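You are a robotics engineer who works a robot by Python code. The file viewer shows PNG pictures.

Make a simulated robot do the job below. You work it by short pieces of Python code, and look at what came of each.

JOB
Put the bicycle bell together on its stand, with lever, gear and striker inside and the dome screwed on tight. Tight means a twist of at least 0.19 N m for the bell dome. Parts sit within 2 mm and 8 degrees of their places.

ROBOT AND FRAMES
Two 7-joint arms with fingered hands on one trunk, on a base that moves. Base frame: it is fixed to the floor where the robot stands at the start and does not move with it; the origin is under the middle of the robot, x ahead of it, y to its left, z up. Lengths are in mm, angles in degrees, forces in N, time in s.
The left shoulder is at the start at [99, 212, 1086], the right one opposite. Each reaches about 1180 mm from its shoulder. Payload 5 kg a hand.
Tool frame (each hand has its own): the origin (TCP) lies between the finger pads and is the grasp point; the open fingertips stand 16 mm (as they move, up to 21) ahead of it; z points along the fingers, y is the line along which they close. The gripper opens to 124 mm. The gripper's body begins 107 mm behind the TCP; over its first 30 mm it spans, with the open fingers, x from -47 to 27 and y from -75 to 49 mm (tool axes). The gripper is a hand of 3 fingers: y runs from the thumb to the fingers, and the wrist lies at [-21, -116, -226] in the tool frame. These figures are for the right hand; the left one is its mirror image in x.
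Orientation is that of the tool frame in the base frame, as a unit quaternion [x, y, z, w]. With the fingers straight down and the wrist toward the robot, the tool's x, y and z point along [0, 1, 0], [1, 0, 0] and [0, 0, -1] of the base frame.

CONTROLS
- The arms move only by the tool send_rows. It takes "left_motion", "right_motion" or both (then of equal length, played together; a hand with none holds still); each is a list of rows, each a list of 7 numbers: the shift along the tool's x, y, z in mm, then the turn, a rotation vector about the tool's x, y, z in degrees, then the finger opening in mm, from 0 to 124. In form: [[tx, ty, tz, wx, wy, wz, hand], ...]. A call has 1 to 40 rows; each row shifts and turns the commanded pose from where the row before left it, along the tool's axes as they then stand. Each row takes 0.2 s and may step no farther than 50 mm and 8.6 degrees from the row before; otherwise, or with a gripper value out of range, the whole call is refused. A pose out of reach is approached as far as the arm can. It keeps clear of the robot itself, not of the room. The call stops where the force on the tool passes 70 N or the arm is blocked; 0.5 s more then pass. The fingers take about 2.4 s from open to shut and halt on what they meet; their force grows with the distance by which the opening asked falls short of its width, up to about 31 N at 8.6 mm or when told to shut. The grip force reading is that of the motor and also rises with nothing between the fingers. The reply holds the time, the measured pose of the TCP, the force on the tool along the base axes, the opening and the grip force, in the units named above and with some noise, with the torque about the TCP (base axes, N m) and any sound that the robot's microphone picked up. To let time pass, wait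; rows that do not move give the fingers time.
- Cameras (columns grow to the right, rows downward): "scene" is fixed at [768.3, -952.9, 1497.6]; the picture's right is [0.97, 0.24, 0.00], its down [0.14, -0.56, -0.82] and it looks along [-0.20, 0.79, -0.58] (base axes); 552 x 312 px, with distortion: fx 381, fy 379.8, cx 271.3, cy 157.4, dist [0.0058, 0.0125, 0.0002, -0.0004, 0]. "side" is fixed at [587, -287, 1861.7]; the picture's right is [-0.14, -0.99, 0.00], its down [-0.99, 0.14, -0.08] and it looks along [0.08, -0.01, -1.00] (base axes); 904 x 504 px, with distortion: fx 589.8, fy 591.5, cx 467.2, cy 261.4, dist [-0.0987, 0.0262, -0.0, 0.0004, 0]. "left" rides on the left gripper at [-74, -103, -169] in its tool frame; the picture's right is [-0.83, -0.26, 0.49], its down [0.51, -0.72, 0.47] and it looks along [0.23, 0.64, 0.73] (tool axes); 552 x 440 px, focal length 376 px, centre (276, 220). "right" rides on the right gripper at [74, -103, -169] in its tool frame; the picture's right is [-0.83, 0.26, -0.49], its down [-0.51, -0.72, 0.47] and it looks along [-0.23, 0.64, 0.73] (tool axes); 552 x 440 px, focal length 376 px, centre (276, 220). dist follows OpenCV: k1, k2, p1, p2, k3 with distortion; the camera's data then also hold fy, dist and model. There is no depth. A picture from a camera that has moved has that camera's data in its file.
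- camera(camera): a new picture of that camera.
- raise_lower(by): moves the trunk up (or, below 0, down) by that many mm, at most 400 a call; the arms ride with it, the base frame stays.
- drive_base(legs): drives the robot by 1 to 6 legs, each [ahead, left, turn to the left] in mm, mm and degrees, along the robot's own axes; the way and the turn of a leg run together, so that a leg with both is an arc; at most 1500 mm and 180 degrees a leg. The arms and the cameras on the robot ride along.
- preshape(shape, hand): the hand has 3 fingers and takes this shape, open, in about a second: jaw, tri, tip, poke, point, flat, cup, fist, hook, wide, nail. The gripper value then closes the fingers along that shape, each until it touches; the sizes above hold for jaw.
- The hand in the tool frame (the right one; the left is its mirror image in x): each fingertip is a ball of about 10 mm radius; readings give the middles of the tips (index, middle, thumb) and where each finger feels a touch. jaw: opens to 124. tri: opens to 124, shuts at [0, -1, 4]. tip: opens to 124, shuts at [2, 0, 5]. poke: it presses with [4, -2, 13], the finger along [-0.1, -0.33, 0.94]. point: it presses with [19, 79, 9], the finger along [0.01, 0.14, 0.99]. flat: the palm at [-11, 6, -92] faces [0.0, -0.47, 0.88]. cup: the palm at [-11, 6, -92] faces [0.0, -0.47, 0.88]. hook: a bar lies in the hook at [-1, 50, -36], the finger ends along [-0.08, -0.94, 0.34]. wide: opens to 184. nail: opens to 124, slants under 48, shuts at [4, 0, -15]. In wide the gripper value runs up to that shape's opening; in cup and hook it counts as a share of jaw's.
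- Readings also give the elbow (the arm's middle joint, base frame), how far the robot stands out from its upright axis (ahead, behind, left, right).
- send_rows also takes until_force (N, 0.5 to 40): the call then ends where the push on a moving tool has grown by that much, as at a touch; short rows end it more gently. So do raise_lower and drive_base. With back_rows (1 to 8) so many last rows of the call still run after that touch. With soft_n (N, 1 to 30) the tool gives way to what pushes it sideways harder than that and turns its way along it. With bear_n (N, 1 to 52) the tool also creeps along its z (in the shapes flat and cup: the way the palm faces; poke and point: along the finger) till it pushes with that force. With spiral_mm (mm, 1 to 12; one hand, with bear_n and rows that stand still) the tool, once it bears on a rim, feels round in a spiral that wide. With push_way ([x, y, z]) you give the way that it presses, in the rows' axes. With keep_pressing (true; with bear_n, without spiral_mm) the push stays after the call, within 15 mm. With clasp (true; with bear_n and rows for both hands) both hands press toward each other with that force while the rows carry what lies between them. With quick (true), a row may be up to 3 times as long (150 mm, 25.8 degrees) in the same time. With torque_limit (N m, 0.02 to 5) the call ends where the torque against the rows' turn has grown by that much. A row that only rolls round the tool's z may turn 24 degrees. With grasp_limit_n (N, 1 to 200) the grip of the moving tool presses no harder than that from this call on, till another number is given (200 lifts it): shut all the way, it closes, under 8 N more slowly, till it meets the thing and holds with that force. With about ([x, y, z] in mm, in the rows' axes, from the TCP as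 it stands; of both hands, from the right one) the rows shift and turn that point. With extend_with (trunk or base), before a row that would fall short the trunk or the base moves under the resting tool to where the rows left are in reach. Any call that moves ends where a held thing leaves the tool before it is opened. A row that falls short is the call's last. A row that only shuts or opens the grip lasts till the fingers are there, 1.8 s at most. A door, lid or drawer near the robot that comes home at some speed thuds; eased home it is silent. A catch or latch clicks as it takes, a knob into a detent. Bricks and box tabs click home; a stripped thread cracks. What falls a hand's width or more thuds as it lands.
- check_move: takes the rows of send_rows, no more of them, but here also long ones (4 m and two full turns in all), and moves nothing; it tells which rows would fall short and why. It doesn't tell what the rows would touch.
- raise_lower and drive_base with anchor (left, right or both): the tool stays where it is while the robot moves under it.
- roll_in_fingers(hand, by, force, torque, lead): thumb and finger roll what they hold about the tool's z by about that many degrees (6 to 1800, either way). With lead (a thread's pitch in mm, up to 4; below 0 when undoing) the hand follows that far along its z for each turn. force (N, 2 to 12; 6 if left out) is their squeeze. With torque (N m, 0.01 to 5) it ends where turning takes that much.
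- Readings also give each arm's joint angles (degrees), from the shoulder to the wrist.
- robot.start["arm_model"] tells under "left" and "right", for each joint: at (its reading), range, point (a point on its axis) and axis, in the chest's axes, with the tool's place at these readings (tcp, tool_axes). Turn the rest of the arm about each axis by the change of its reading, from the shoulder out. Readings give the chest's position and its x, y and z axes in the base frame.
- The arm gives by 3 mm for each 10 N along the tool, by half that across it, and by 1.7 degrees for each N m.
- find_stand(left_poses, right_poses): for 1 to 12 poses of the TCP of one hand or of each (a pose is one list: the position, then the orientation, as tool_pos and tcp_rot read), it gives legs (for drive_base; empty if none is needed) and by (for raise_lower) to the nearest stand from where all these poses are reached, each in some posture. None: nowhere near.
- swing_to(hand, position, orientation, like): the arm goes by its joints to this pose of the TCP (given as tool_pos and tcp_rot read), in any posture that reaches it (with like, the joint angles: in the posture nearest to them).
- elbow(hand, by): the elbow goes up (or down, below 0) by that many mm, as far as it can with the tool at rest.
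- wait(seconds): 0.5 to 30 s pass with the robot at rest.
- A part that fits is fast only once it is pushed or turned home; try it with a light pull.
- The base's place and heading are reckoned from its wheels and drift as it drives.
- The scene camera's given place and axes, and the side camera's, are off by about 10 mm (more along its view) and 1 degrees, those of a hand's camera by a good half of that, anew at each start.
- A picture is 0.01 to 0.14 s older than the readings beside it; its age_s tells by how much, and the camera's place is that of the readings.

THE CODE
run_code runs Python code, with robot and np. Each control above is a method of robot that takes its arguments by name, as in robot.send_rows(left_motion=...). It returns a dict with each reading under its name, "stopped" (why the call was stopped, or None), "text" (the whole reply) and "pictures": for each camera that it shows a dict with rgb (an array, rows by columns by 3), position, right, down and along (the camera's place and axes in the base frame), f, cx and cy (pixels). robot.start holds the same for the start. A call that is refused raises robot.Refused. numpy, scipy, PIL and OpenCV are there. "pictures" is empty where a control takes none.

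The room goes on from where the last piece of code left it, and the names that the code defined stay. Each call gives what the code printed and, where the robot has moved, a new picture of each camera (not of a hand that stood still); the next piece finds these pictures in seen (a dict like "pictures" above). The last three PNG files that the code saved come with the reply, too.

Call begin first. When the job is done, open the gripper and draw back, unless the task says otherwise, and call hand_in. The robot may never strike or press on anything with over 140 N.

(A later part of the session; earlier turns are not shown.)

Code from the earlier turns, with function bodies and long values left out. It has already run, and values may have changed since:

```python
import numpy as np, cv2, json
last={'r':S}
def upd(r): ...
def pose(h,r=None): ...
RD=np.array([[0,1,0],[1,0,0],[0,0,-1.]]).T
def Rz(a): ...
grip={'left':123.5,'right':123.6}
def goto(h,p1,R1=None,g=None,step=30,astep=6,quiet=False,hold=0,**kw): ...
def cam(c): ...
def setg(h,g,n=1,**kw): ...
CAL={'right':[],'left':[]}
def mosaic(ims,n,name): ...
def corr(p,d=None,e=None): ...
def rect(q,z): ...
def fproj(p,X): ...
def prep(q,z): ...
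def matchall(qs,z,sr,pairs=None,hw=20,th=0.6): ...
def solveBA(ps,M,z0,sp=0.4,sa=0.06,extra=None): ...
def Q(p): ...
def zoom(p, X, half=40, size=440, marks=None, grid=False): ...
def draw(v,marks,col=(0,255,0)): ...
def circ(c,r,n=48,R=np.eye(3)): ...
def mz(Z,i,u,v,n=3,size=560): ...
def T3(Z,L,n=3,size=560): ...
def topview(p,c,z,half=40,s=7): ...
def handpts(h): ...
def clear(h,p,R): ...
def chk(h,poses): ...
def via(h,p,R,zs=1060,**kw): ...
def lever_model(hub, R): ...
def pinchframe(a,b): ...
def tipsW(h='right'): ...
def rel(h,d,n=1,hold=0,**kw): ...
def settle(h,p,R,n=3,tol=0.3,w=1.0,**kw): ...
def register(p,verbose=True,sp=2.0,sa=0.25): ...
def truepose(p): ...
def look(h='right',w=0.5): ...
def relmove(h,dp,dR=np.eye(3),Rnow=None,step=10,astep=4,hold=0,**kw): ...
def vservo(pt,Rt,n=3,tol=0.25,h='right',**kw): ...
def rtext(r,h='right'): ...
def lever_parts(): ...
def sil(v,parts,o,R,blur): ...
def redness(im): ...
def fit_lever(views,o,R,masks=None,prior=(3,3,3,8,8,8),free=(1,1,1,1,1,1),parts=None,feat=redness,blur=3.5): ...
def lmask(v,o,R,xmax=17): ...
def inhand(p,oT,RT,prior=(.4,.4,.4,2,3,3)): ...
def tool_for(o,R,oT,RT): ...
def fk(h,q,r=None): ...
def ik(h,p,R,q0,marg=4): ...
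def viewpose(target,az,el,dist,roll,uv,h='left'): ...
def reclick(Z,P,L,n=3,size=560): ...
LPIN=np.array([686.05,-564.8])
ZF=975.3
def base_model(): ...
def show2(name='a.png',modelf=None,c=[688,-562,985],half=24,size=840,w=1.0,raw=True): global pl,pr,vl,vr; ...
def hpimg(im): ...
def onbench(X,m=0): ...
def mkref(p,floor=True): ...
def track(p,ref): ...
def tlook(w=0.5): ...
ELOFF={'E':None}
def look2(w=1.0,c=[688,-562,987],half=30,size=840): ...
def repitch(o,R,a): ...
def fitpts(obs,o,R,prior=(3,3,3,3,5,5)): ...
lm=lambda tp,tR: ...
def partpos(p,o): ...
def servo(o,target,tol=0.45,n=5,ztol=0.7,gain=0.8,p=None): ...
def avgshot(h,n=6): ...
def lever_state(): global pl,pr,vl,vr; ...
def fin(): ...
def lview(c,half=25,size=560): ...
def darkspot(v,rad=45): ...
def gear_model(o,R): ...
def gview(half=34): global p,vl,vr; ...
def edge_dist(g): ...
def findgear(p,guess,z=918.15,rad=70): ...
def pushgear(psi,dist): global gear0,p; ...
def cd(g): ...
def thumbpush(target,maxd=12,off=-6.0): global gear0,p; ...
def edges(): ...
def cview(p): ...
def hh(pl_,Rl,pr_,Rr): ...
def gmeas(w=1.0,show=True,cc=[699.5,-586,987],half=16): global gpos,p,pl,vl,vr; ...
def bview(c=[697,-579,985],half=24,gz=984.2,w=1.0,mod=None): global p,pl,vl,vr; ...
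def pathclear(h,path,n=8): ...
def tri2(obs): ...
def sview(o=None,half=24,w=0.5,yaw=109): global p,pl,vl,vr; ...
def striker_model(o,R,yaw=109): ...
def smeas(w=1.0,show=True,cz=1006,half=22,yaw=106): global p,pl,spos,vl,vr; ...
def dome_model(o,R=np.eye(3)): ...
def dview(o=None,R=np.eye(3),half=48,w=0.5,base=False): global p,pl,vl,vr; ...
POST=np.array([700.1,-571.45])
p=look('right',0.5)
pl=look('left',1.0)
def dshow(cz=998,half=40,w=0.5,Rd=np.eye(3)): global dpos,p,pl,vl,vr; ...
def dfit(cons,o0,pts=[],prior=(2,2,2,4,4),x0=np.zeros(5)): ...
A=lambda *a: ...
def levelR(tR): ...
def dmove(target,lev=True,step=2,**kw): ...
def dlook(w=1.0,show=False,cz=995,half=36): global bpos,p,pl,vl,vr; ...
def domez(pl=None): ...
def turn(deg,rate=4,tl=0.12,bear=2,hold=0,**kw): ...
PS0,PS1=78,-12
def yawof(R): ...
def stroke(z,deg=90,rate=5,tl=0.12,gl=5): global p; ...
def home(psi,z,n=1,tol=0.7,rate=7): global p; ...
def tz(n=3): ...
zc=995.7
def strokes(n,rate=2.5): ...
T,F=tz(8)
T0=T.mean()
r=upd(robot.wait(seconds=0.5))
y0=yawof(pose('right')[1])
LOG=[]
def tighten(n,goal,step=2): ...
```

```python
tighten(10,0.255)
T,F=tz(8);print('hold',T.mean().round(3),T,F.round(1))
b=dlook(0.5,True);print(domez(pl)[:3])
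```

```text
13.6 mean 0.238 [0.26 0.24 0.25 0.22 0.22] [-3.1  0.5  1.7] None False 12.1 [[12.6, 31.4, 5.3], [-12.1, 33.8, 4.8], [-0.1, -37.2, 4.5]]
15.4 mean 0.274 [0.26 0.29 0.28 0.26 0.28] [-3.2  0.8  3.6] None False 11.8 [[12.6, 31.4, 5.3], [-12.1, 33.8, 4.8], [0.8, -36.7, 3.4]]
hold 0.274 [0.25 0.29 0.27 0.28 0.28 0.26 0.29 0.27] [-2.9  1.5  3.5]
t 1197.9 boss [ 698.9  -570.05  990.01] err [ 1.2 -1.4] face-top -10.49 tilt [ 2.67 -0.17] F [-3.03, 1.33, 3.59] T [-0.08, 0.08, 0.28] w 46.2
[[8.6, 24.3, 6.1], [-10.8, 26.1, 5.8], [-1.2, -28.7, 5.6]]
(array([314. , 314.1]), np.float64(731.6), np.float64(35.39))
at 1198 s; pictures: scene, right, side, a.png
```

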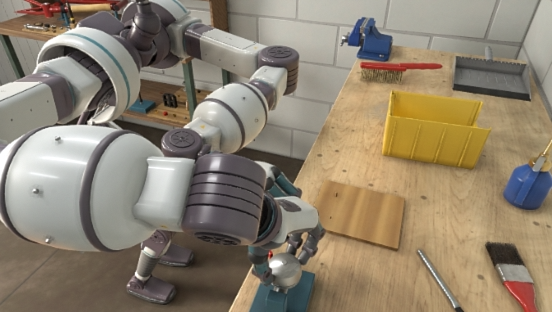

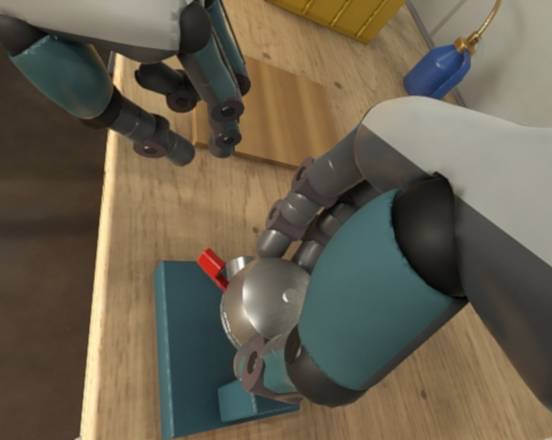

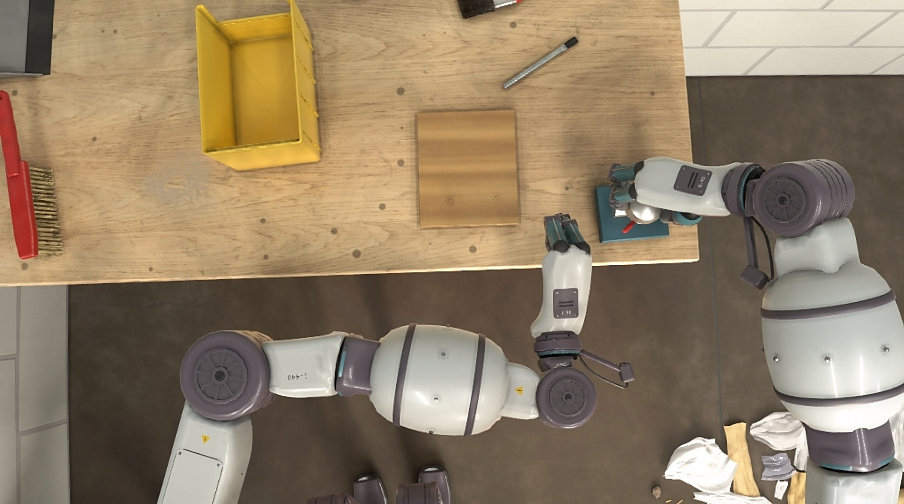

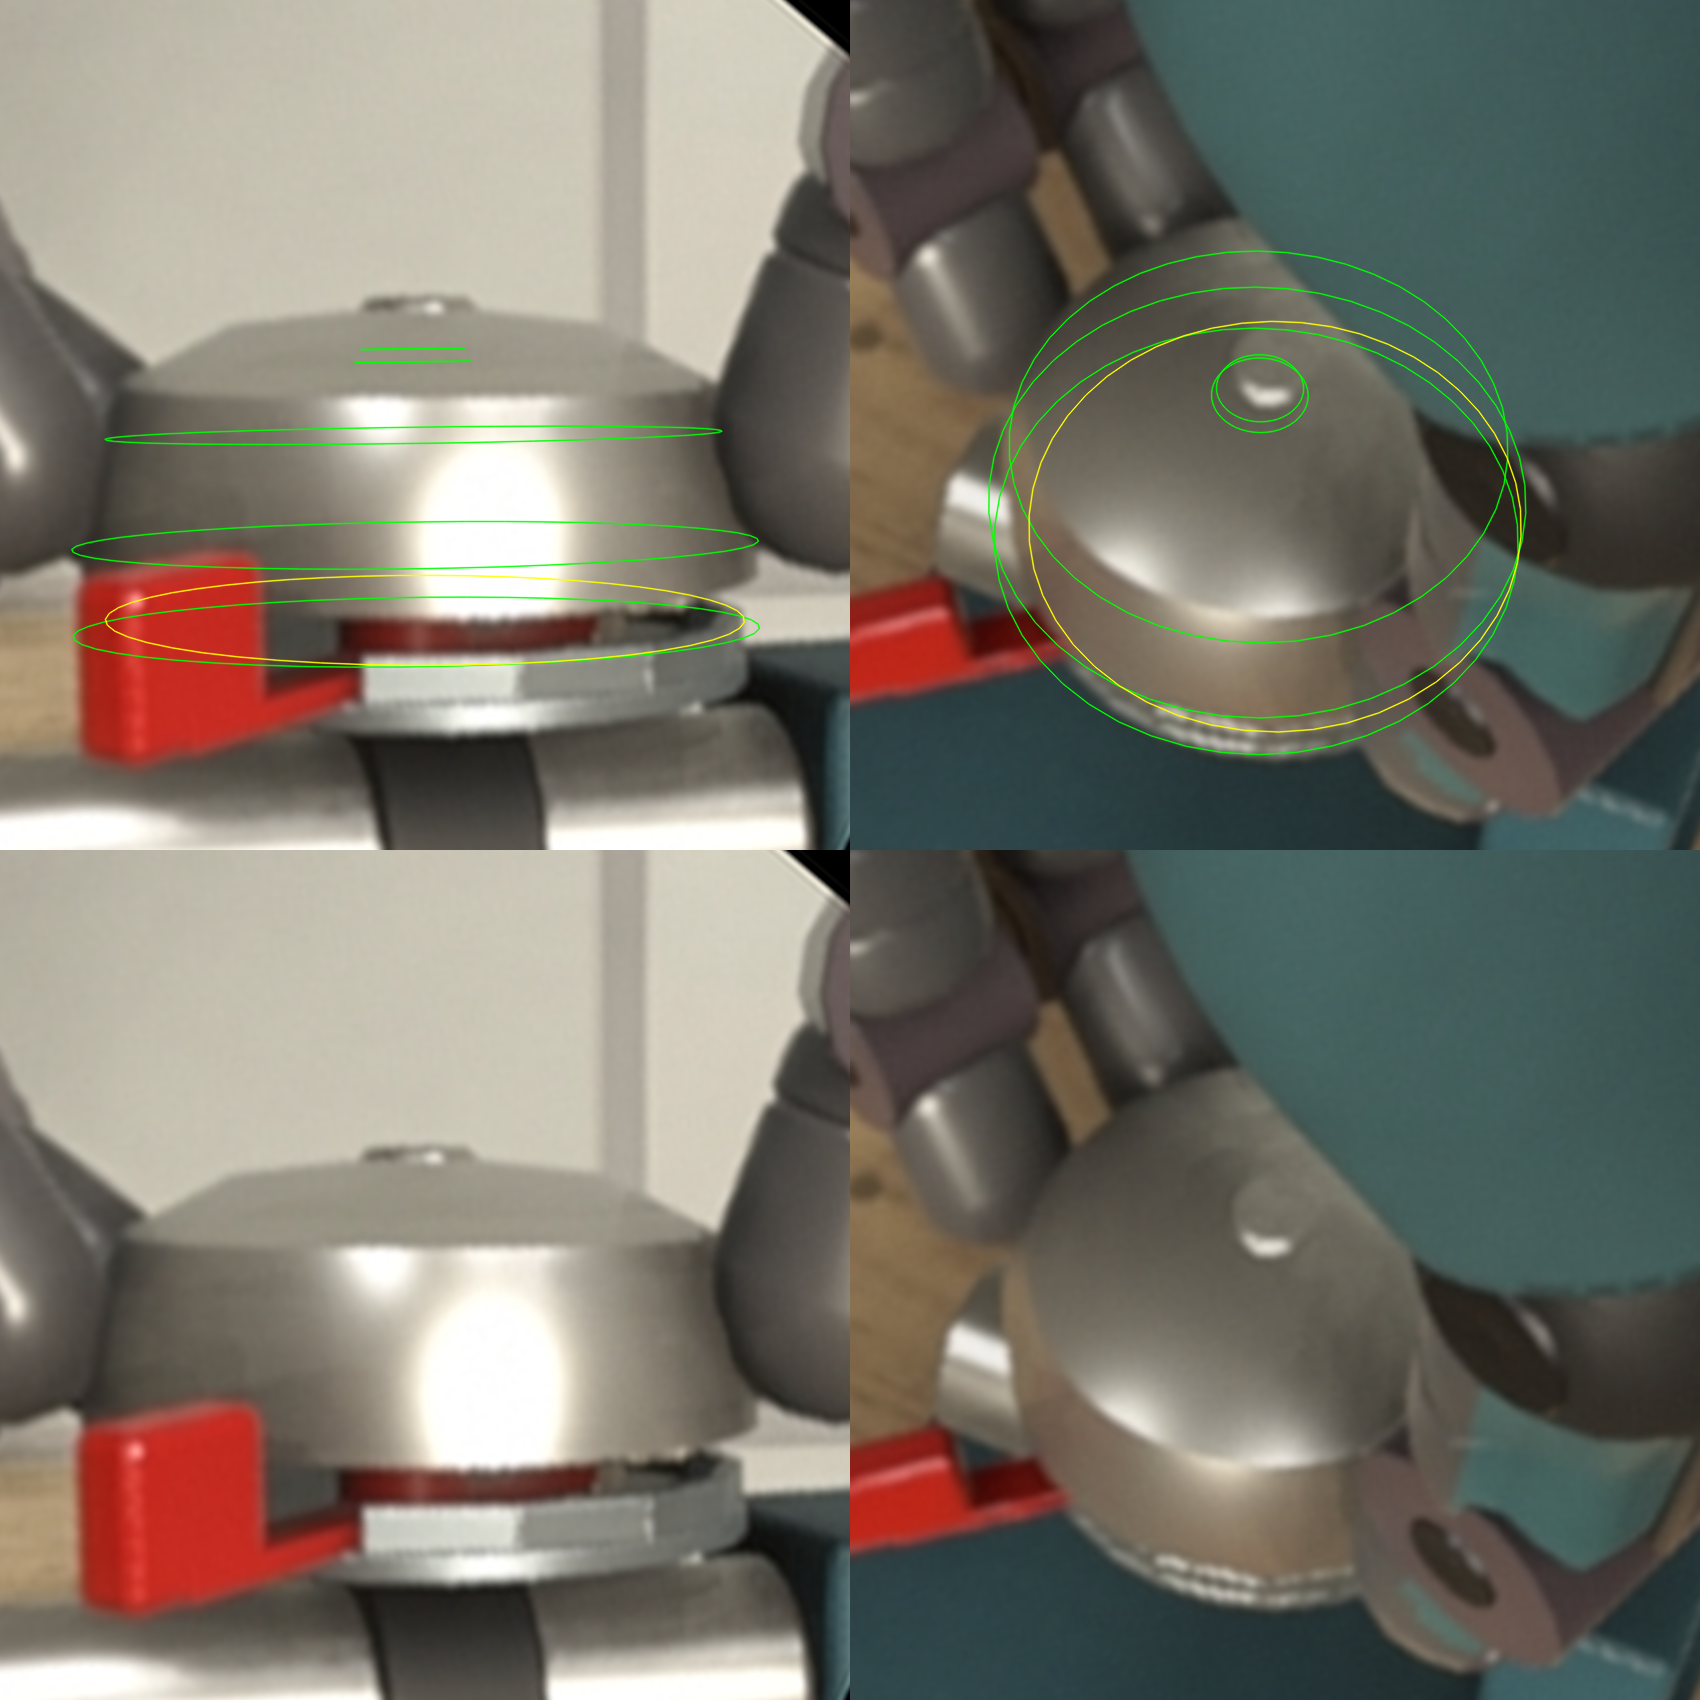

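```python
setg('right',66,4)
print(home(62,zc,2),p['T'][0]);print(domez()[:3])
T,F=tz(6);print('zero',T.mean().round(3))
r=setg('right',0,5,grasp_limit_n=12);r=upd(robot.wait(seconds=0.5));print(r['right_touch'],r['right_mean force'],r['right_grip_force'],r['right_wrist_torque'])
y0=yawof(pose('right')[1]);LOG=[]
tighten(6,0.25,1.2)
b=dlook(0.5,True);print(domez(pl)[:3])
```

```text
True [ 700.64 -570.36  996.18]
(array([314.2, 314.1]), np.float64(731.6), np.float64(35.38))
zero -0.002
[[9.6, 24.0, 7.5], [-11.1, 24.6, 6.9], [-0.8, -31.2, 5.3]] [0.53, 1.58, 1.08] 12.3 [0.0, -0.01, 0.05]
1.2 mean 0.072 [0.08 0.08 0.08 0.06 0.06] [-0.7  0.5  0.9] None False 11.9 [[12.2, 30.1, 5.2], [-13.0, 30.5, 5.5], [-1.0, -37.4, 4.0]]
2.0 mean 0.144 [0.12 0.15 0.15 0.14 0.16] [-0.5  2.   1. ] None False 12.0 [[12.2, 30.1, 5.2], [-11.9, 31.4, 4.9], [-1.0, -37.4, 4.0]]
3.4 mean 0.218 [0.23 0.23 0.2  0.22 0.21] [-1.2  2.5  1.6] None False 12.0 [[12.0, 29.0, 5.3], [-11.9, 31.4, 4.9], [-1.0, -37.4, 4.0]]
4.3 mean 0.212 [0.23 0.24 0.22 0.19 0.18] [-0.4  2.9  2. ] None False 11.6 [[12.0, 30.2, 5.2], [-12.6, 31.8, 3.8], [0.8, -37.2, 2.3]]
5.6 mean 0.218 [0.23 0.24 0.17 0.21 0.24] [-2.3  3.   1.9] None False 12.1 [[12.0, 30.2, 5.2], [-12.6, 31.8, 3.8], [-0.5, -37.7, 2.6]]
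6.9 mean 0.228 [0.22 0.24 0.24 0.22 0.22] [-1.1  3.6  4.1] None False 11.7 [[12.0, 30.2, 5.2], [-12.6, 31.8, 3.8], [-0.5, -37.7, 2.6]]
t 1221.0 boss [ 699.47 -569.79  991.09] err [ 0.63 -1.66] face-top -9.41 tilt [ 2.52 -0.66] F [-1.26, 3.19, 3.06] T [0.03, 0.04, 0.24] w 46.5
[[9.6, 23.4, 7.2], [-10.9, 24.6, 7.2], [-0.9, -30.0, 5.5]]
(array([314.3, 314.2]), np.float64(732.3), np.float64(35.43))
at 1222 s; pictures: scene, side, a.png
```

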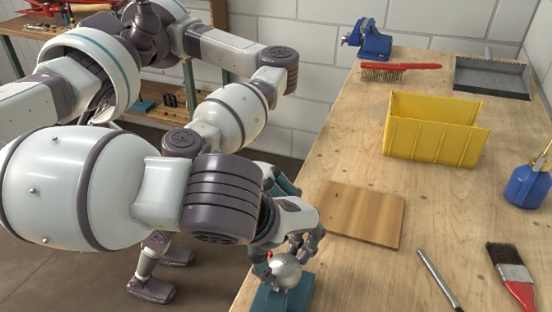

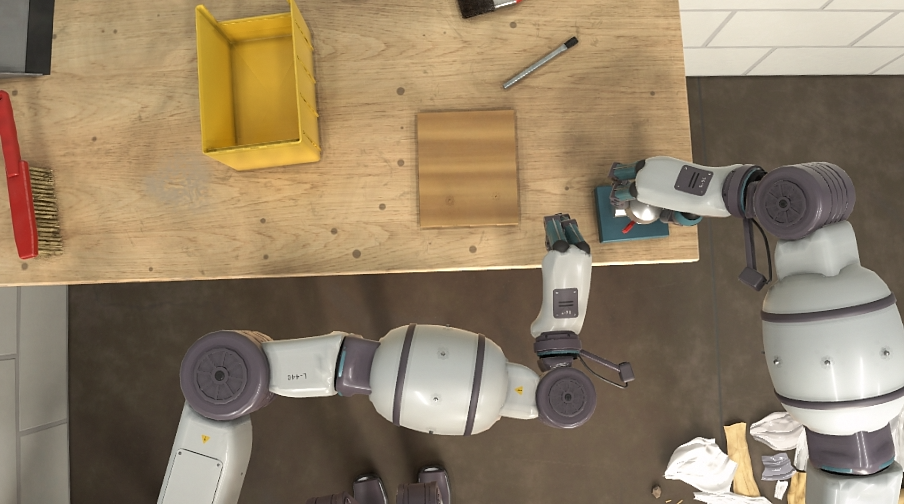

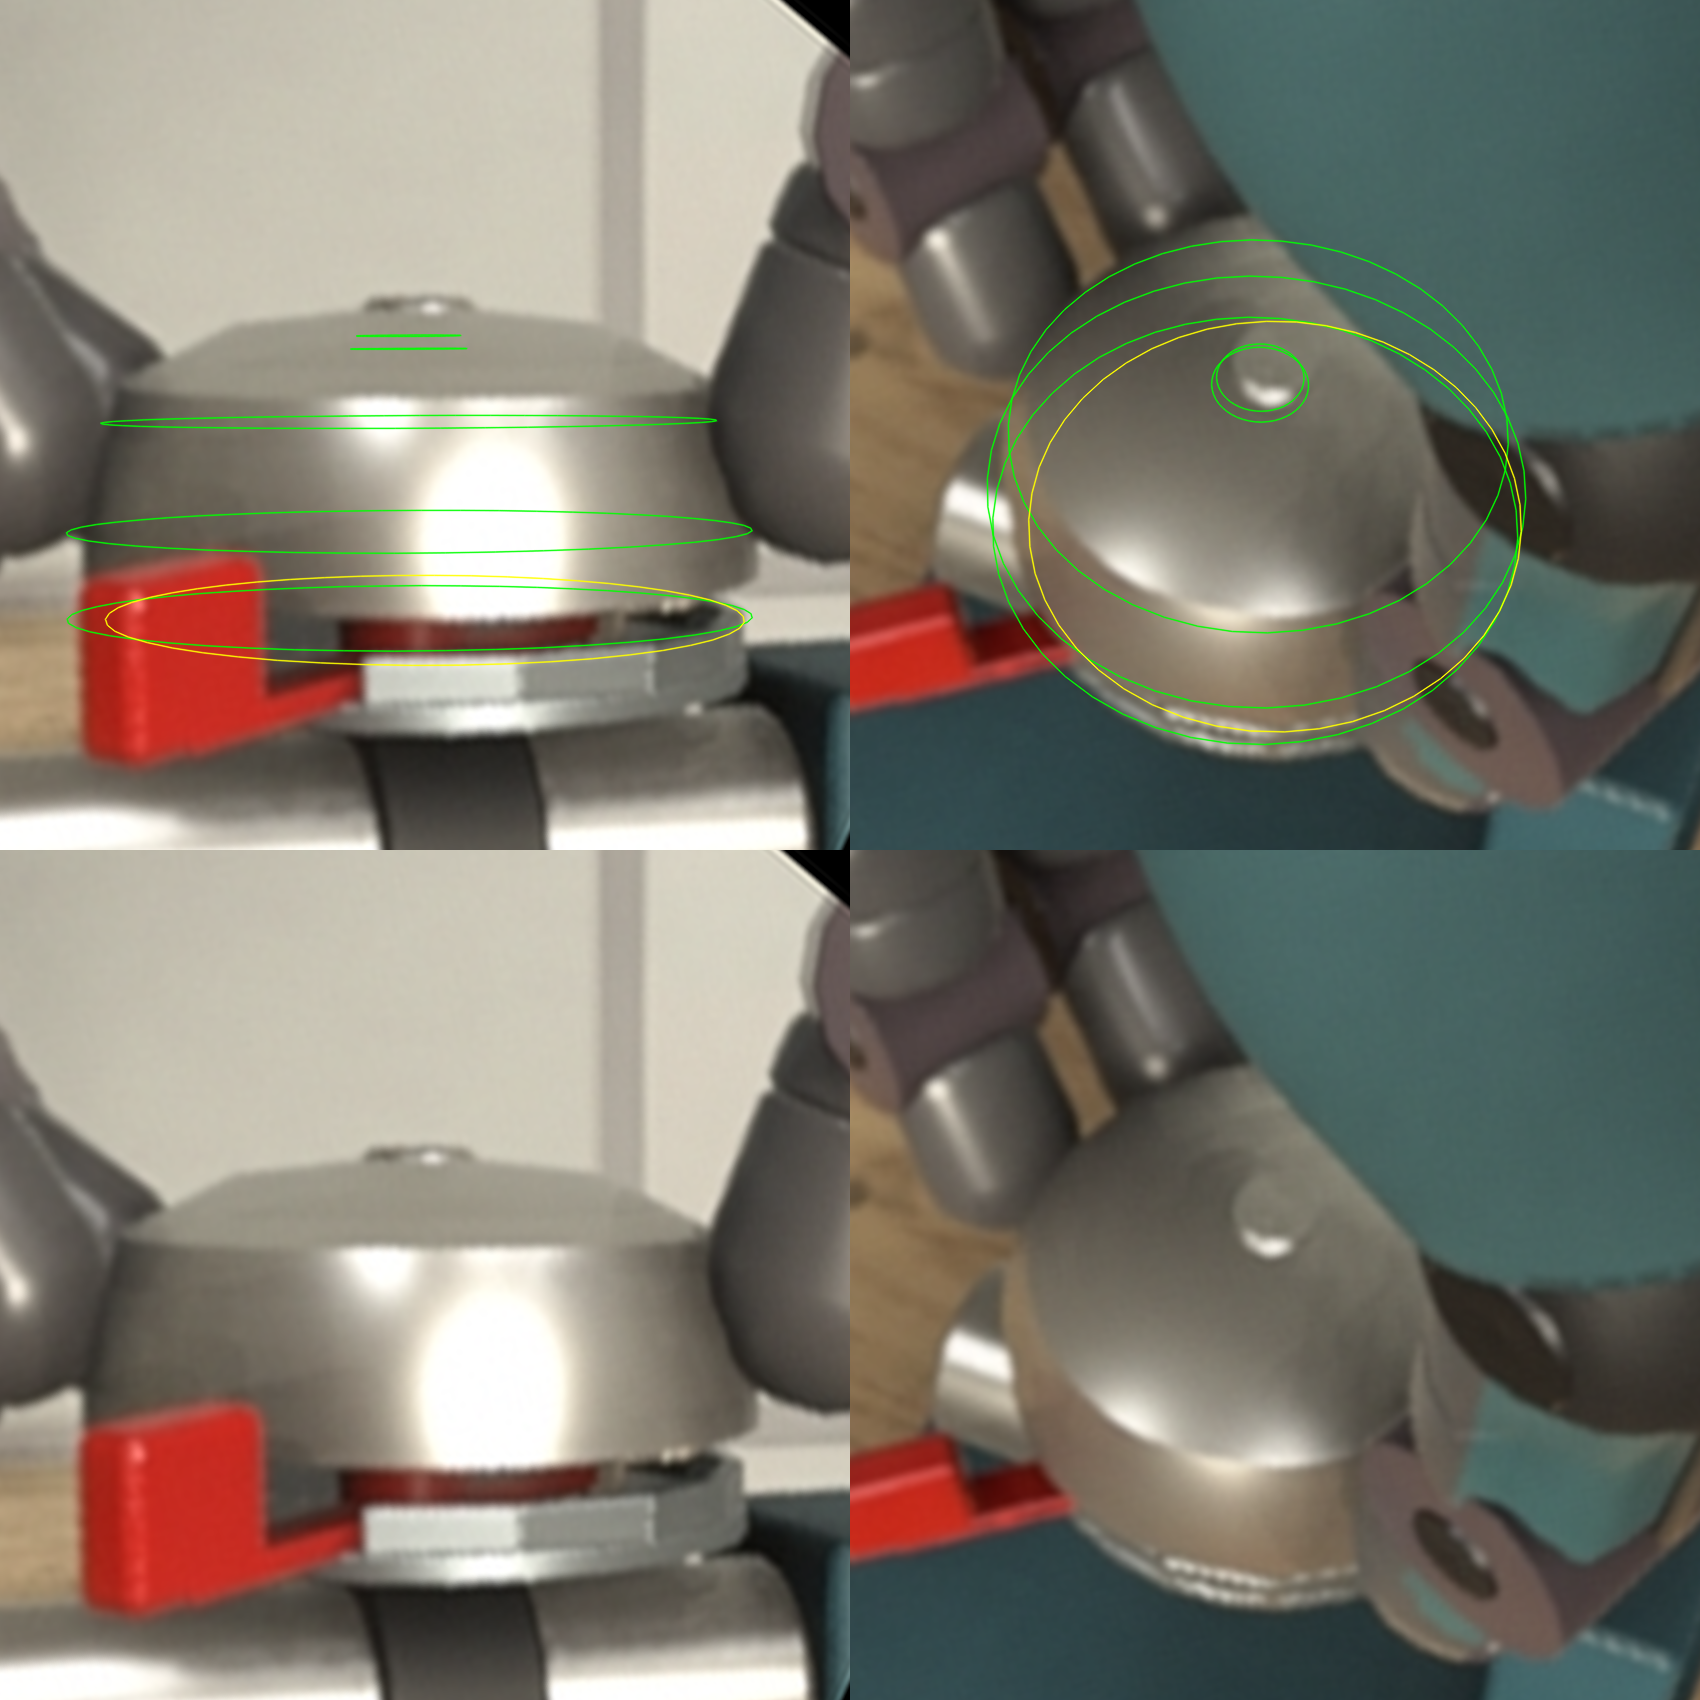

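```python
tighten(10,0.275,1.5)
T,F=tz(8);print('hold',T.mean().round(3),T,F.round(1))
b=dlook(0.5,True);print(domez(pl)[:3])
```

```text
8.1 mean 0.232 [0.21 0.24 0.26 0.23 0.22] [-2.2  4.4  4.1] None False 11.7 [[12.0, 30.2, 5.2], [-12.6, 31.8, 3.8], [-0.5, -37.7, 2.6]]
9.9 mean 0.182 [0.15 0.16 0.21 0.19 0.2 ] [-0.6  2.4  3.3] None False 12.9 [[12.0, 30.2, 5.2], [-12.5, 31.0, 4.9], [0.6, -37.4, 3.3]]
11.1 mean 0.192 [0.19 0.18 0.19 0.2  0.2 ] [-0.1  2.2  3.6] None False 11.6 [[12.0, 30.2, 5.2], [-12.5, 31.0, 4.9], [0.6, -37.4, 3.3]]
12.8 mean 0.210 [0.21 0.2  0.2  0.23 0.21] [-0.2  2.3  3.4] None False 11.9 [[12.0, 30.2, 5.2], [-12.5, 31.0, 4.9], [-1.3, -36.9, 3.2]]
14.2 mean 0.260 [0.26 0.25 0.27 0.27 0.25] [0.1 2.  5.5] None False 12.0 [[12.0, 30.2, 5.2], [-12.5, 31.0, 4.9], [-1.3, -36.9, 3.2]]
15.6 mean 0.272 [0.25 0.27 0.26 0.29 0.29] [0.1 2.4 4.4] None False 11.7 [[12.0, 30.2, 5.2], [-12.5, 31.0, 4.9], [0.3, -35.5, 2.4]]
17.1 mean 0.246 [0.28 0.27 0.25 0.19 0.24] [-0.3  1.3  5.1] None False 12.0 [[12.0, 30.2, 5.2], [-12.5, 31.0, 4.9], [0.4, -36.2, 3.4]]
18.5 mean 0.270 [0.29 0.25 0.28 0.25 0.28] [-0.4  1.8  5. ] None False 12.2 [[12.1, 29.0, 4.9], [-12.5, 31.0, 4.9], [0.4, -36.2, 3.4]]
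20.1 mean 0.286 [0.28 0.28 0.27 0.32 0.28] [-0.5  1.8  4.9] None False 12.0 [[12.1, 29.0, 4.9], [-12.5, 31.0, 4.9], [-0.9, -37.6, 3.8]]
hold 0.28 [0.28 0.23 0.29 0.29 0.28 0.28 0.31 0.28] [-0.1  1.7  5. ]
t 1242.3 boss [ 700.31 -570.18  993.38] err [-0.21 -1.27] face-top -7.12 tilt [ 2.18 -0.93] F [0.09, 1.22, 4.59] T [0.04, -0.02, 0.27] w 45.5
[[8.9, 23.4, 7.2], [-10.1, 24.1, 7.3], [-0.1, -29.6, 6.2]]
(array([313.7, 313.6]), np.float64(731.1), np.float64(35.37))
at 1243 s; pictures: scene, right, side, a.png
```

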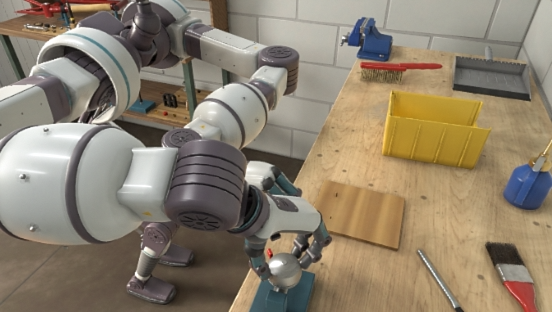

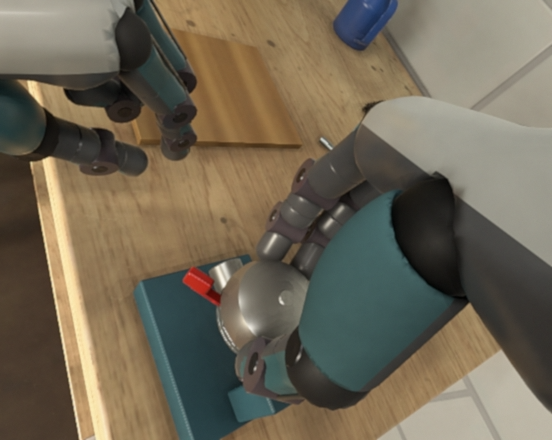

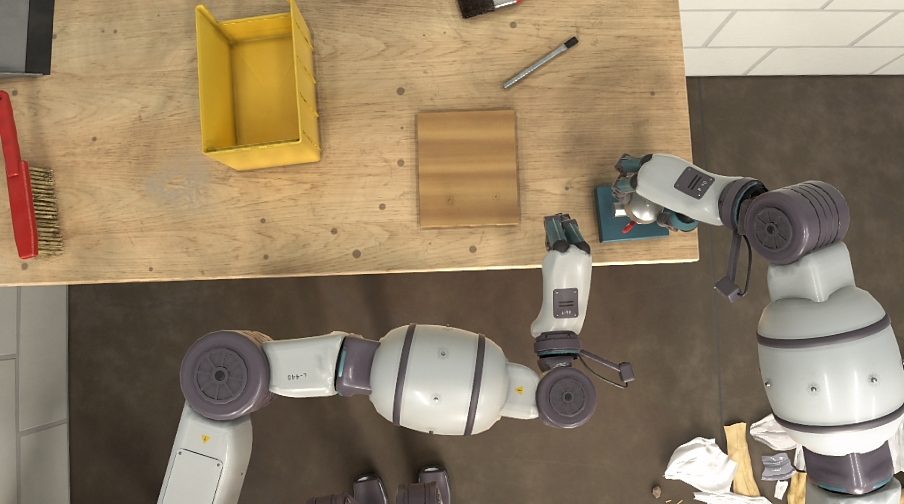

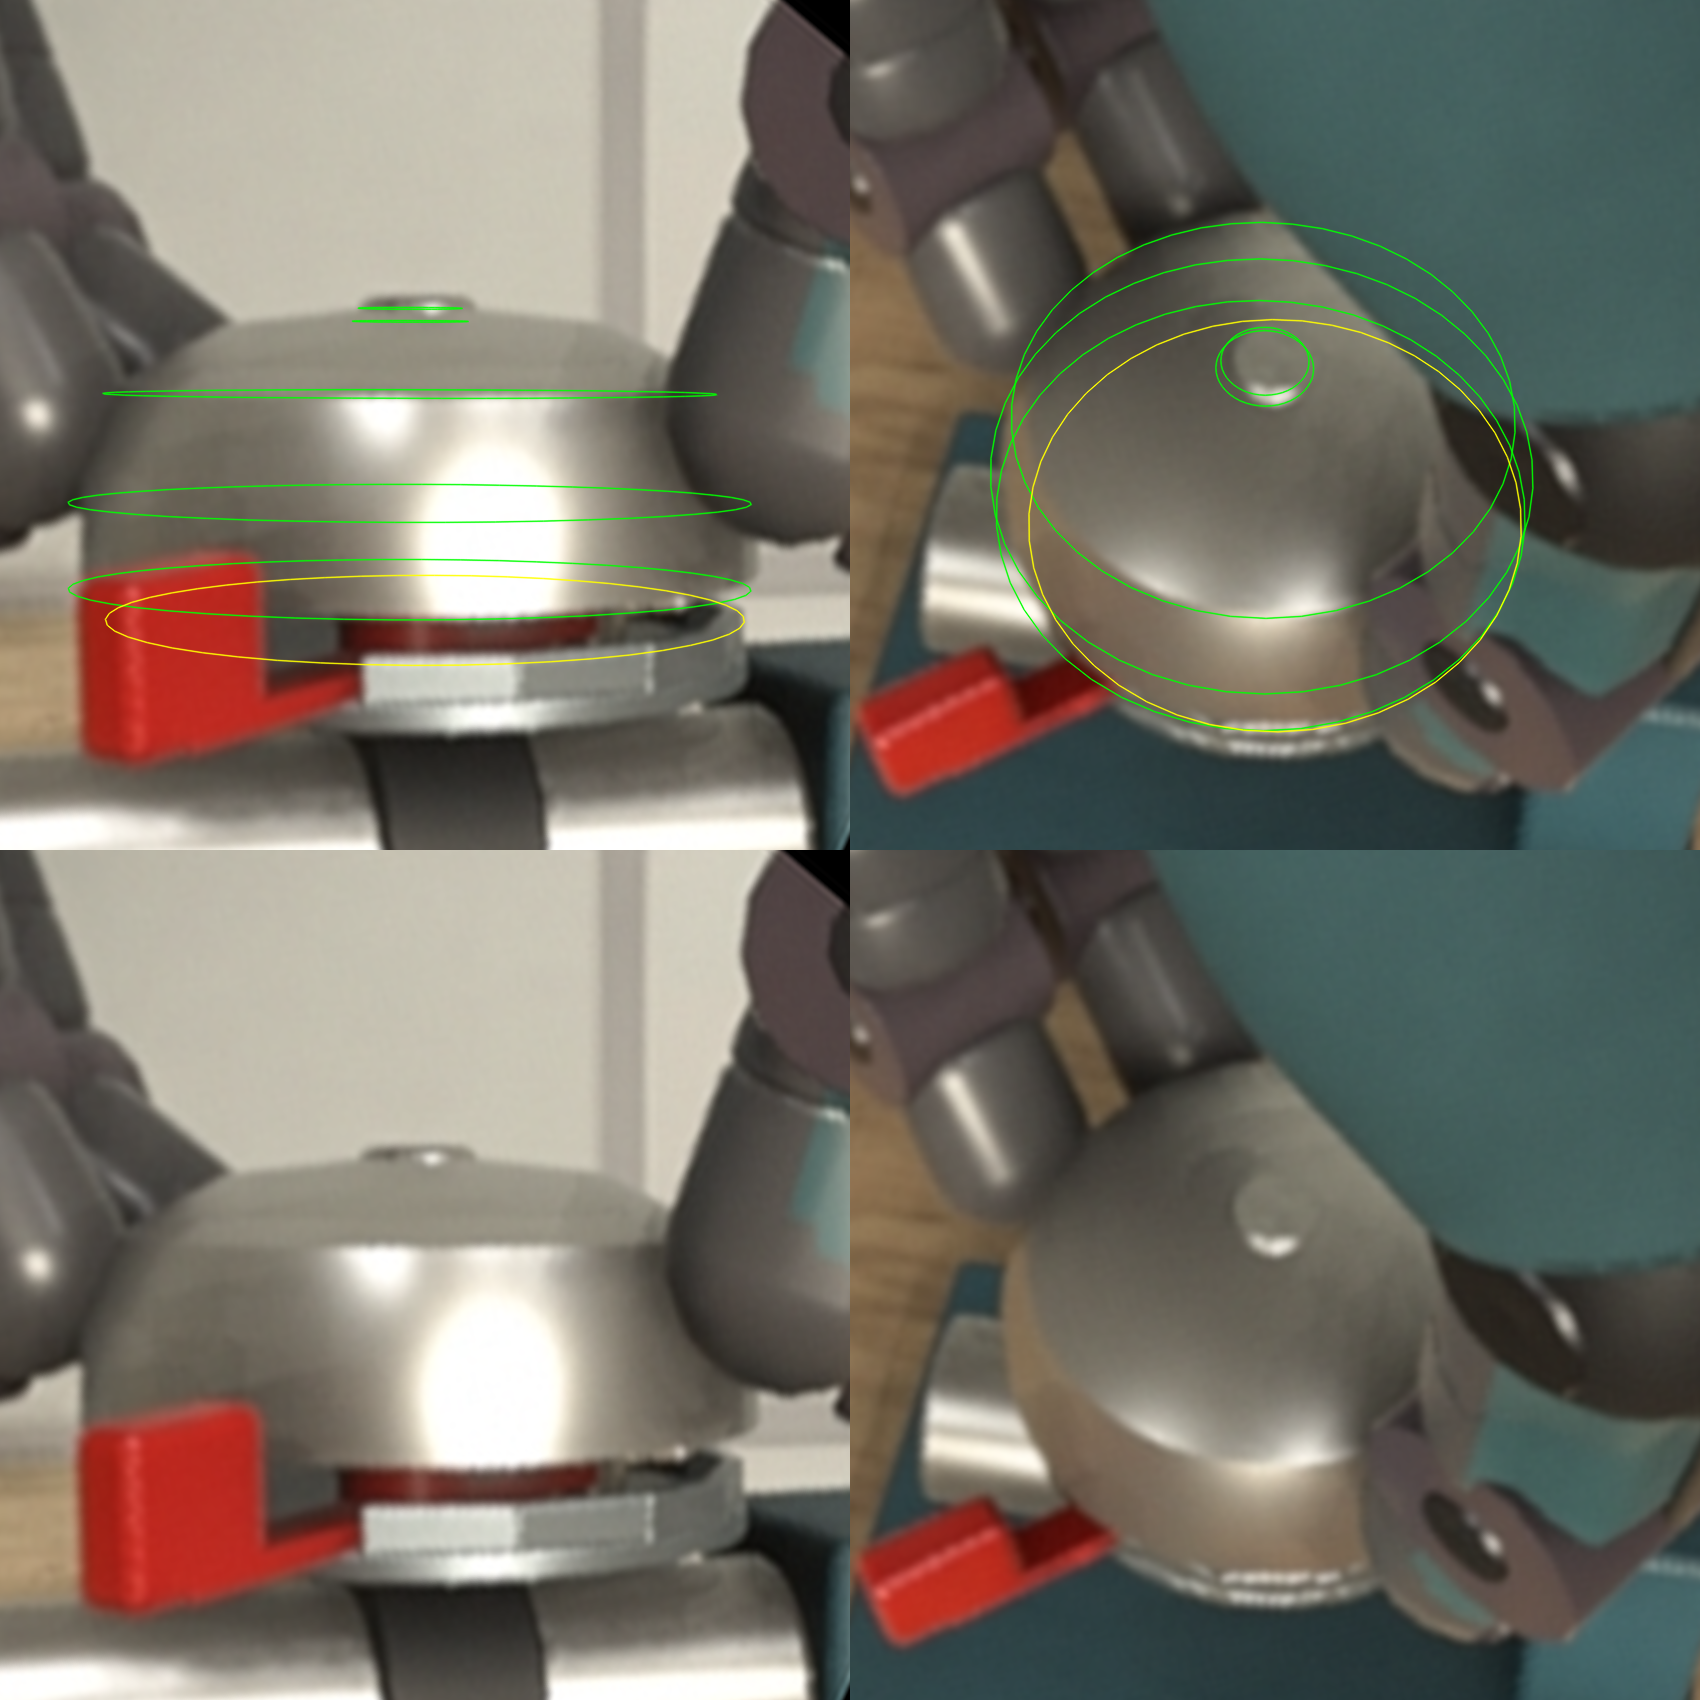

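```python
r=setg('right',72,5);print(r['stopped'],r.get('right_touch'))
r=relmove('right',[0,0,40],step=8);print(r['stopped'])
r=goto('right',[712,-600,1075],Rz(30)@RD,step=15)
p=look('right',1.0);pl=look('left',0.5);ELOFF['E']=pl['E']
o=np.array([*POST,982.2])
vl=zoom(pl,[695,-568,985],48,850);vr=zoom(p,[693,-565,985],55,850)
for v in(vl,vr):draw(v,dome_model(o));draw(v,lever_model([*LPIN,ZF],Rz(125))[3:8],(0,255,255))
mosaic([vl['rgb'],vr['rgb'],vl['raw'],vr['raw']],2,'a.png');print(domez(pl)[:3])
import os;L=sorted(os.listdir('/workdir/runs/start0'));print(len(L),L[:80])
```

```text
None None
None
right t 1248.5 pos [ 712.  -600.6 1073.5] z [-0.    0.01 -1.  ] yaw 30.3 F [1.1, -0.3, 0.0] T [0.01, 0.0, 0.0] w 71.5 gf 0.0 stop None
(array([314.6, 314.4]), np.float64(733.8), np.float64(35.53))
10 ['.link', '.mark', '.new', '.shown', 'a.png', 'b.png', 'c.png', 'now.json', 'pics', 'printed.txt']
at 1250 s; pictures: scene, right, side, a.png
```

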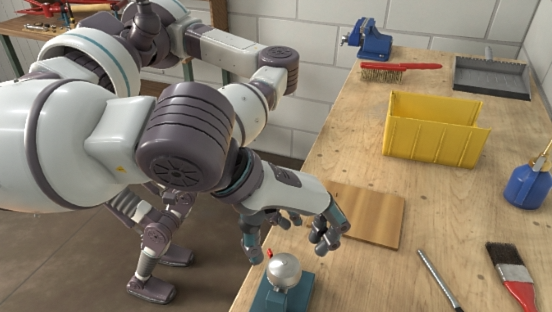

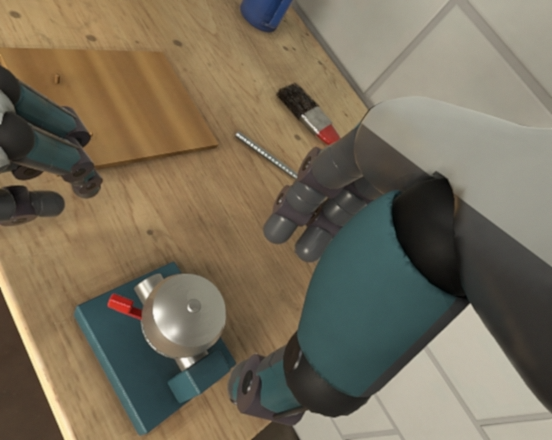

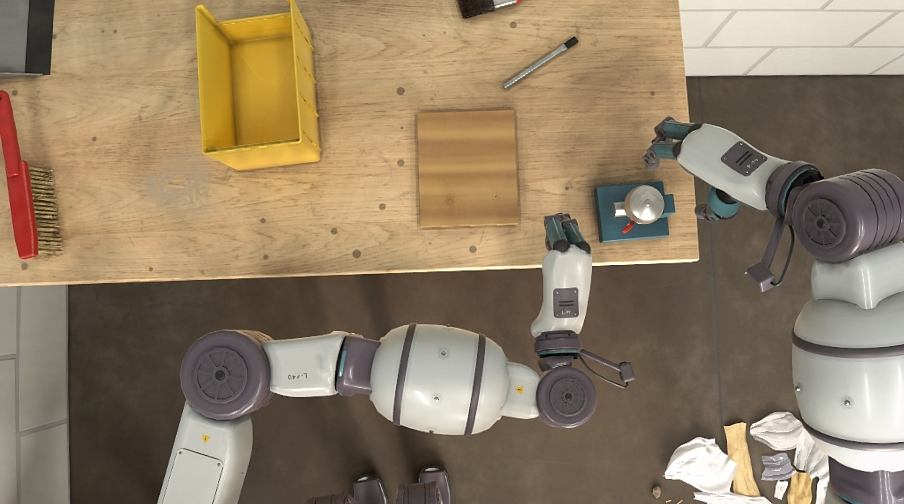

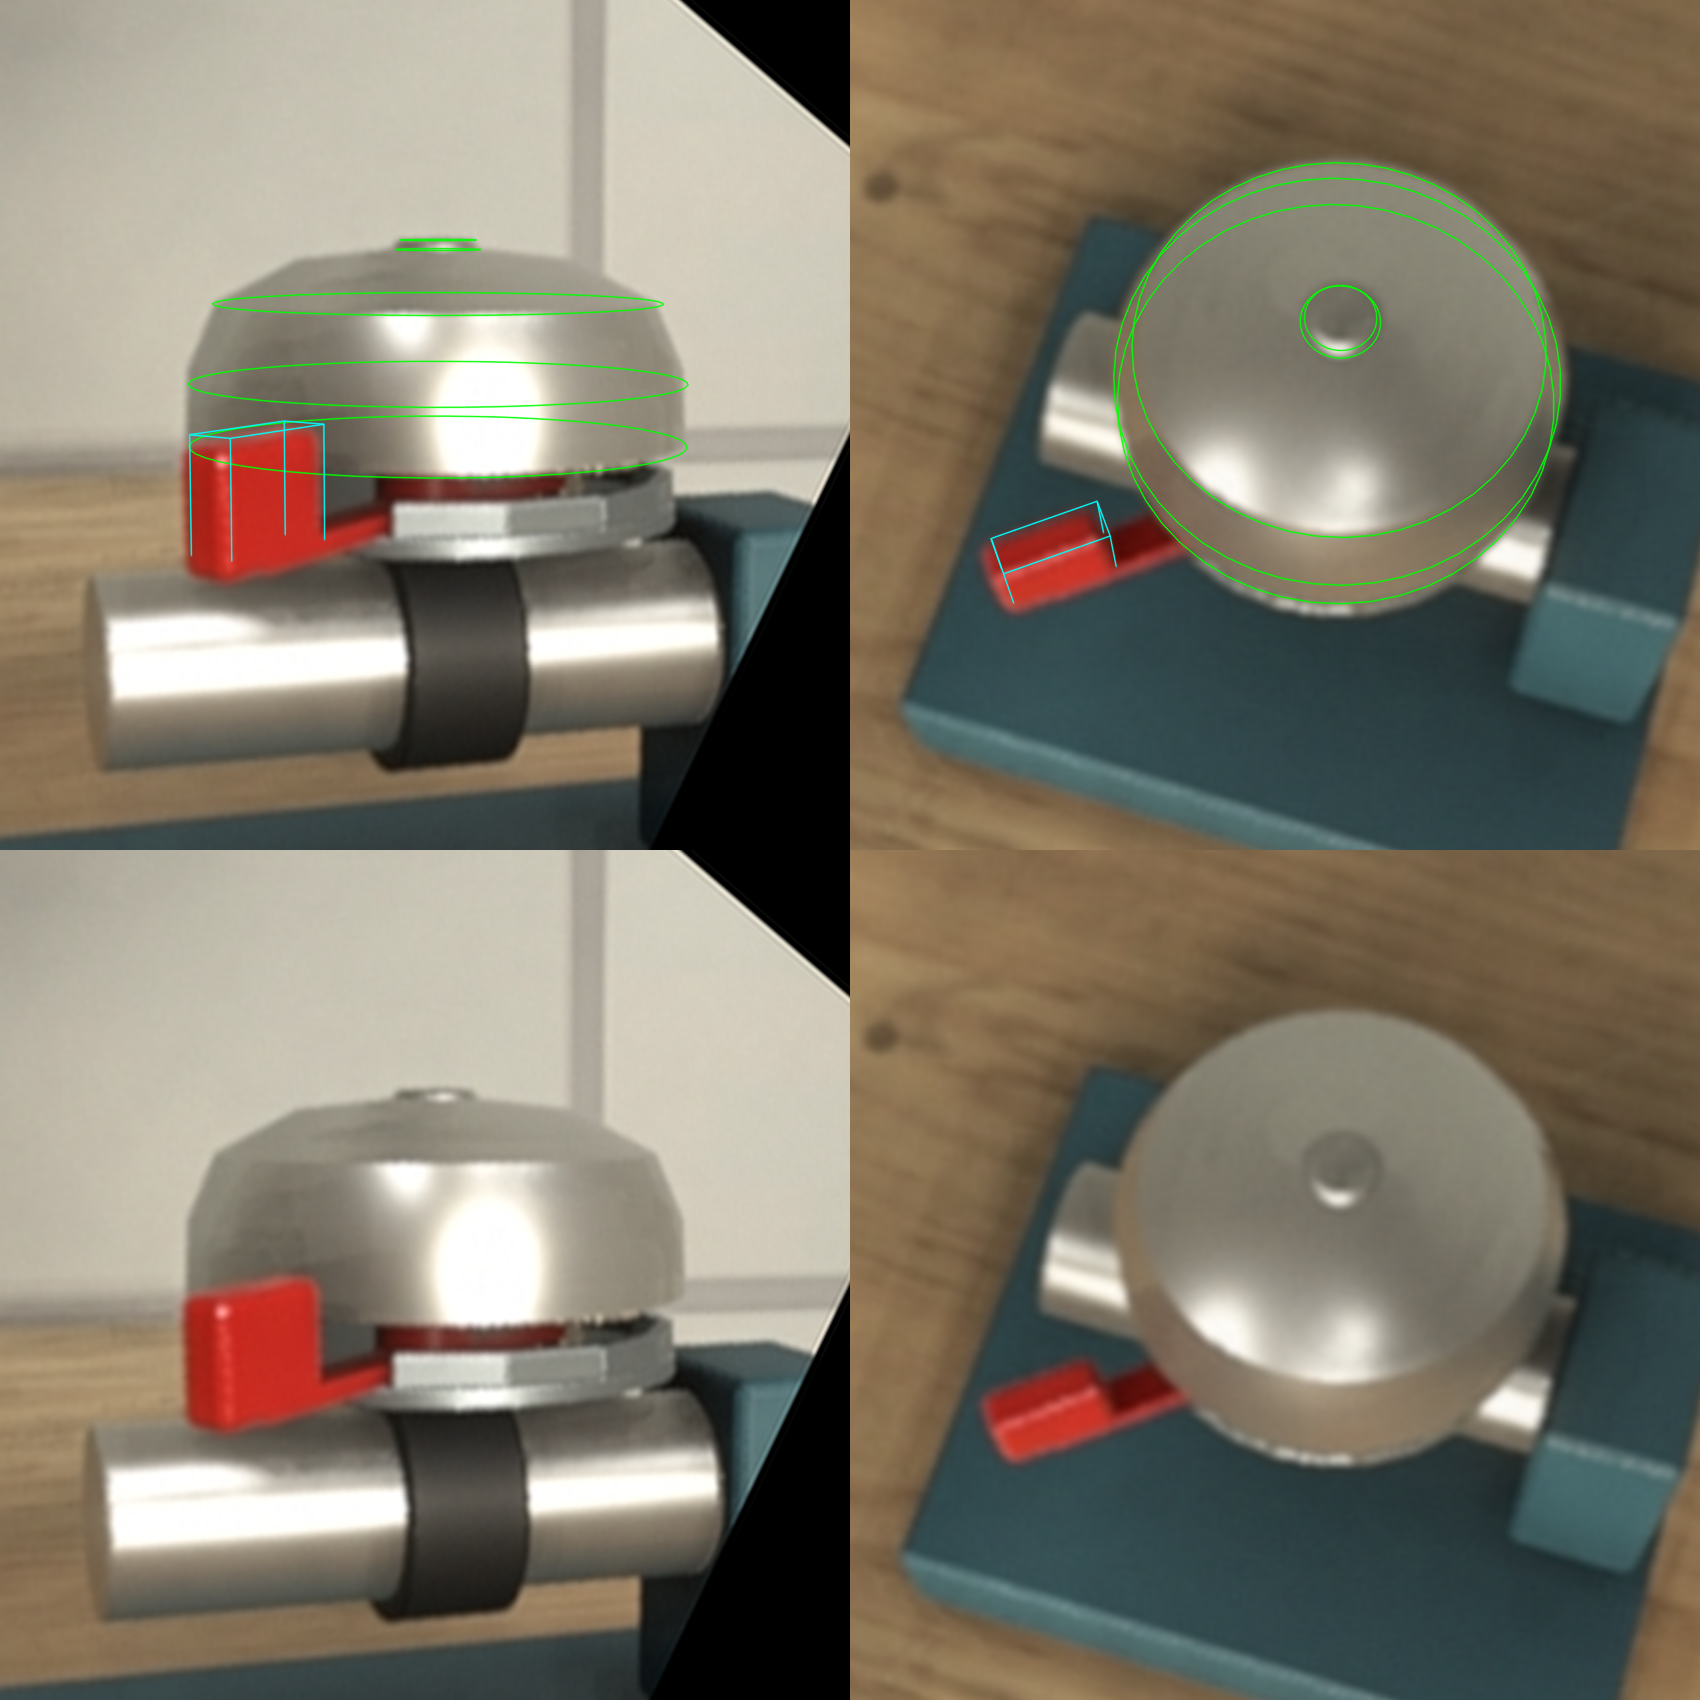

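```python
pl0,Rl0=pose('left')
pathL=[(pl0+[-20,50,70],Rl0),(np.array([560,-200,1090.]),Rl0)]
print(chk('left',pathL),pathclear('left',pathL))
for pp,RR in pathL:
    r=goto('left',pp,RR,step=25)
    if r['stopped']:break
pathR=[(np.array([700,-600,1130.]),Rz(20)@RD),(np.array([540,-520,1140.]),Rz(5)@RD)]
print(chk('right',pathR))
for pp,RR in pathR:
    r=goto('right',pp,RR,step=25)
    if r['stopped']:break
s0=robot.start['pictures'];s1=robot.camera(camera='side')['pictures']['side'];c1=robot.camera(camera='scene')['pictures']['scene']
from PIL import Image
top=np.vstack([s0['side']['rgb'],s1['rgb']]);sc=np.vstack([cv2.resize(s0['scene']['rgb'],(820,504)),cv2.resize(c1['rgb'],(820,504))])
Image.fromarray(np.hstack([top,sc])).save('a.png')
for h in CAL: print(h,[(i,q['tp'].round(),q['tR'][:,2].round(2)) for i,q in enumerate(CAL[h])][:16])
```

```text
every row is in reach
left fingertips at the last pose, as now bent (base frame): [[574.0, -206.0, 1098.0], [519.0, -186.0, 1130.0], [551.0, -200.0, 1077.0]] [(38.3, 0, 1), (108.3, 0, 1)]
left t 1251.3 pos [ 666.6 -388.8 1033.6] z [ 0.68 -0.06 -0.73] yaw -7.1 F [0.8, -0.1, 0.0] T [-0.02, 0.01, -0.01] w 8.7 gf 0.0 stop None
left t 1253.6 pos [ 557.1 -203.7 1090.1] z [ 0.68 -0.06 -0.73] yaw -7.0 F [-0.6, 0.0, 0.0] T [0.01, 0.0, 0.02] w 8.7 gf 0.2 stop None
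every row is in reach
right fingertips at the last pose, as now bent (base frame): [[585.0, -503.0, 1135.0], [587.0, -527.0, 1136.0], [494.0, -522.0, 1137.0]]
right t 1254.7 pos [ 700.9 -597.6 1130.4] z [ 0.  0. -1.] yaw 20.0 F [-0.2, -0.5, -0.6] T [-0.02, 0.01, 0.0] w 71.5 gf 0.1 stop None
right t 1256.8 pos [ 539.5 -519.5 1141.1] z [ 0.  0. -1.] yaw 4.8 F [0.3, 0.6, 0.0] T [-0.01, -0.01, 0.0] w 71.5 gf 0.1 stop None
right [(0, array([ 701., -421., 1119.]), array([ 0.,  0., -1.])), (1, array([ 768., -399., 1059.]), array([ 0.,  0., -1.])), (2, array([ 740., -600., 1070.]), array([ 0.,  0., -1.])), (3, array([ 832., -560., 1070.]), array([ 0., -0., -1.])), (4, array([ 872., -343., 1061.]), array([-0.01,  0.  , -1.  ])), (5, array([ 698., -396., 1059.]), array([ 0., -0., -1.])), (6, array([ 594., -352., 1053.]), array([ 0.31, -0.13, -0.94])), (7, array([ 642., -578., 1053.]), array([ 0.46, -0.08, -0.88])), (8, array([ 768., -646., 1049.]), array([-0.17,  0.29, -0.94])), (9, array([ 713., -634., 1054.]), array([-0.31,  0.  , -0.95])), (10, array([ 743., -422., 1057.]), array([-0.16, -0.32, -0.93])), (11, array([ 781., -596., 1051.]), array([ 0.17,  0.3 , -0.94])), (12, array([ 798., -607., 1003.]), array([-0.  , -0.64, -0.77])), (13, array([ 790., -450.,  957.]), array([ 0.  , -0.64, -0.77])), (14, array([ 747., -450.,  970.]), array([-0.38, -0.67, -0.64])), (15, array([ 678., -640., 1017.]), array([ 0., -0., -1.]))]
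left [(0, array([ 707., -223., 1098.]), array([ 0., -0., -1.])), (1, array([ 808., -226., 1053.]), array([ 0.,  0., -1.])), (2, array([ 760., -292., 1041.]), array([ 0.12, -0.22, -0.97])), (3, array([ 790., -408., 1036.]), array([ 0.  , -0.42, -0.91])), (4, array([ 677., -398., 1060.]), array([ 0.51, -0.13, -0.85])), (5, array([ 572., -494., 1058.]), array([ 0.  , -1.  , -0.01])), (6, array([ 582., -513.,  999.]), array([-0.  , -1.  ,  0.01]))]
at 1257 s; pictures: scene, right, left, side, a.png
```

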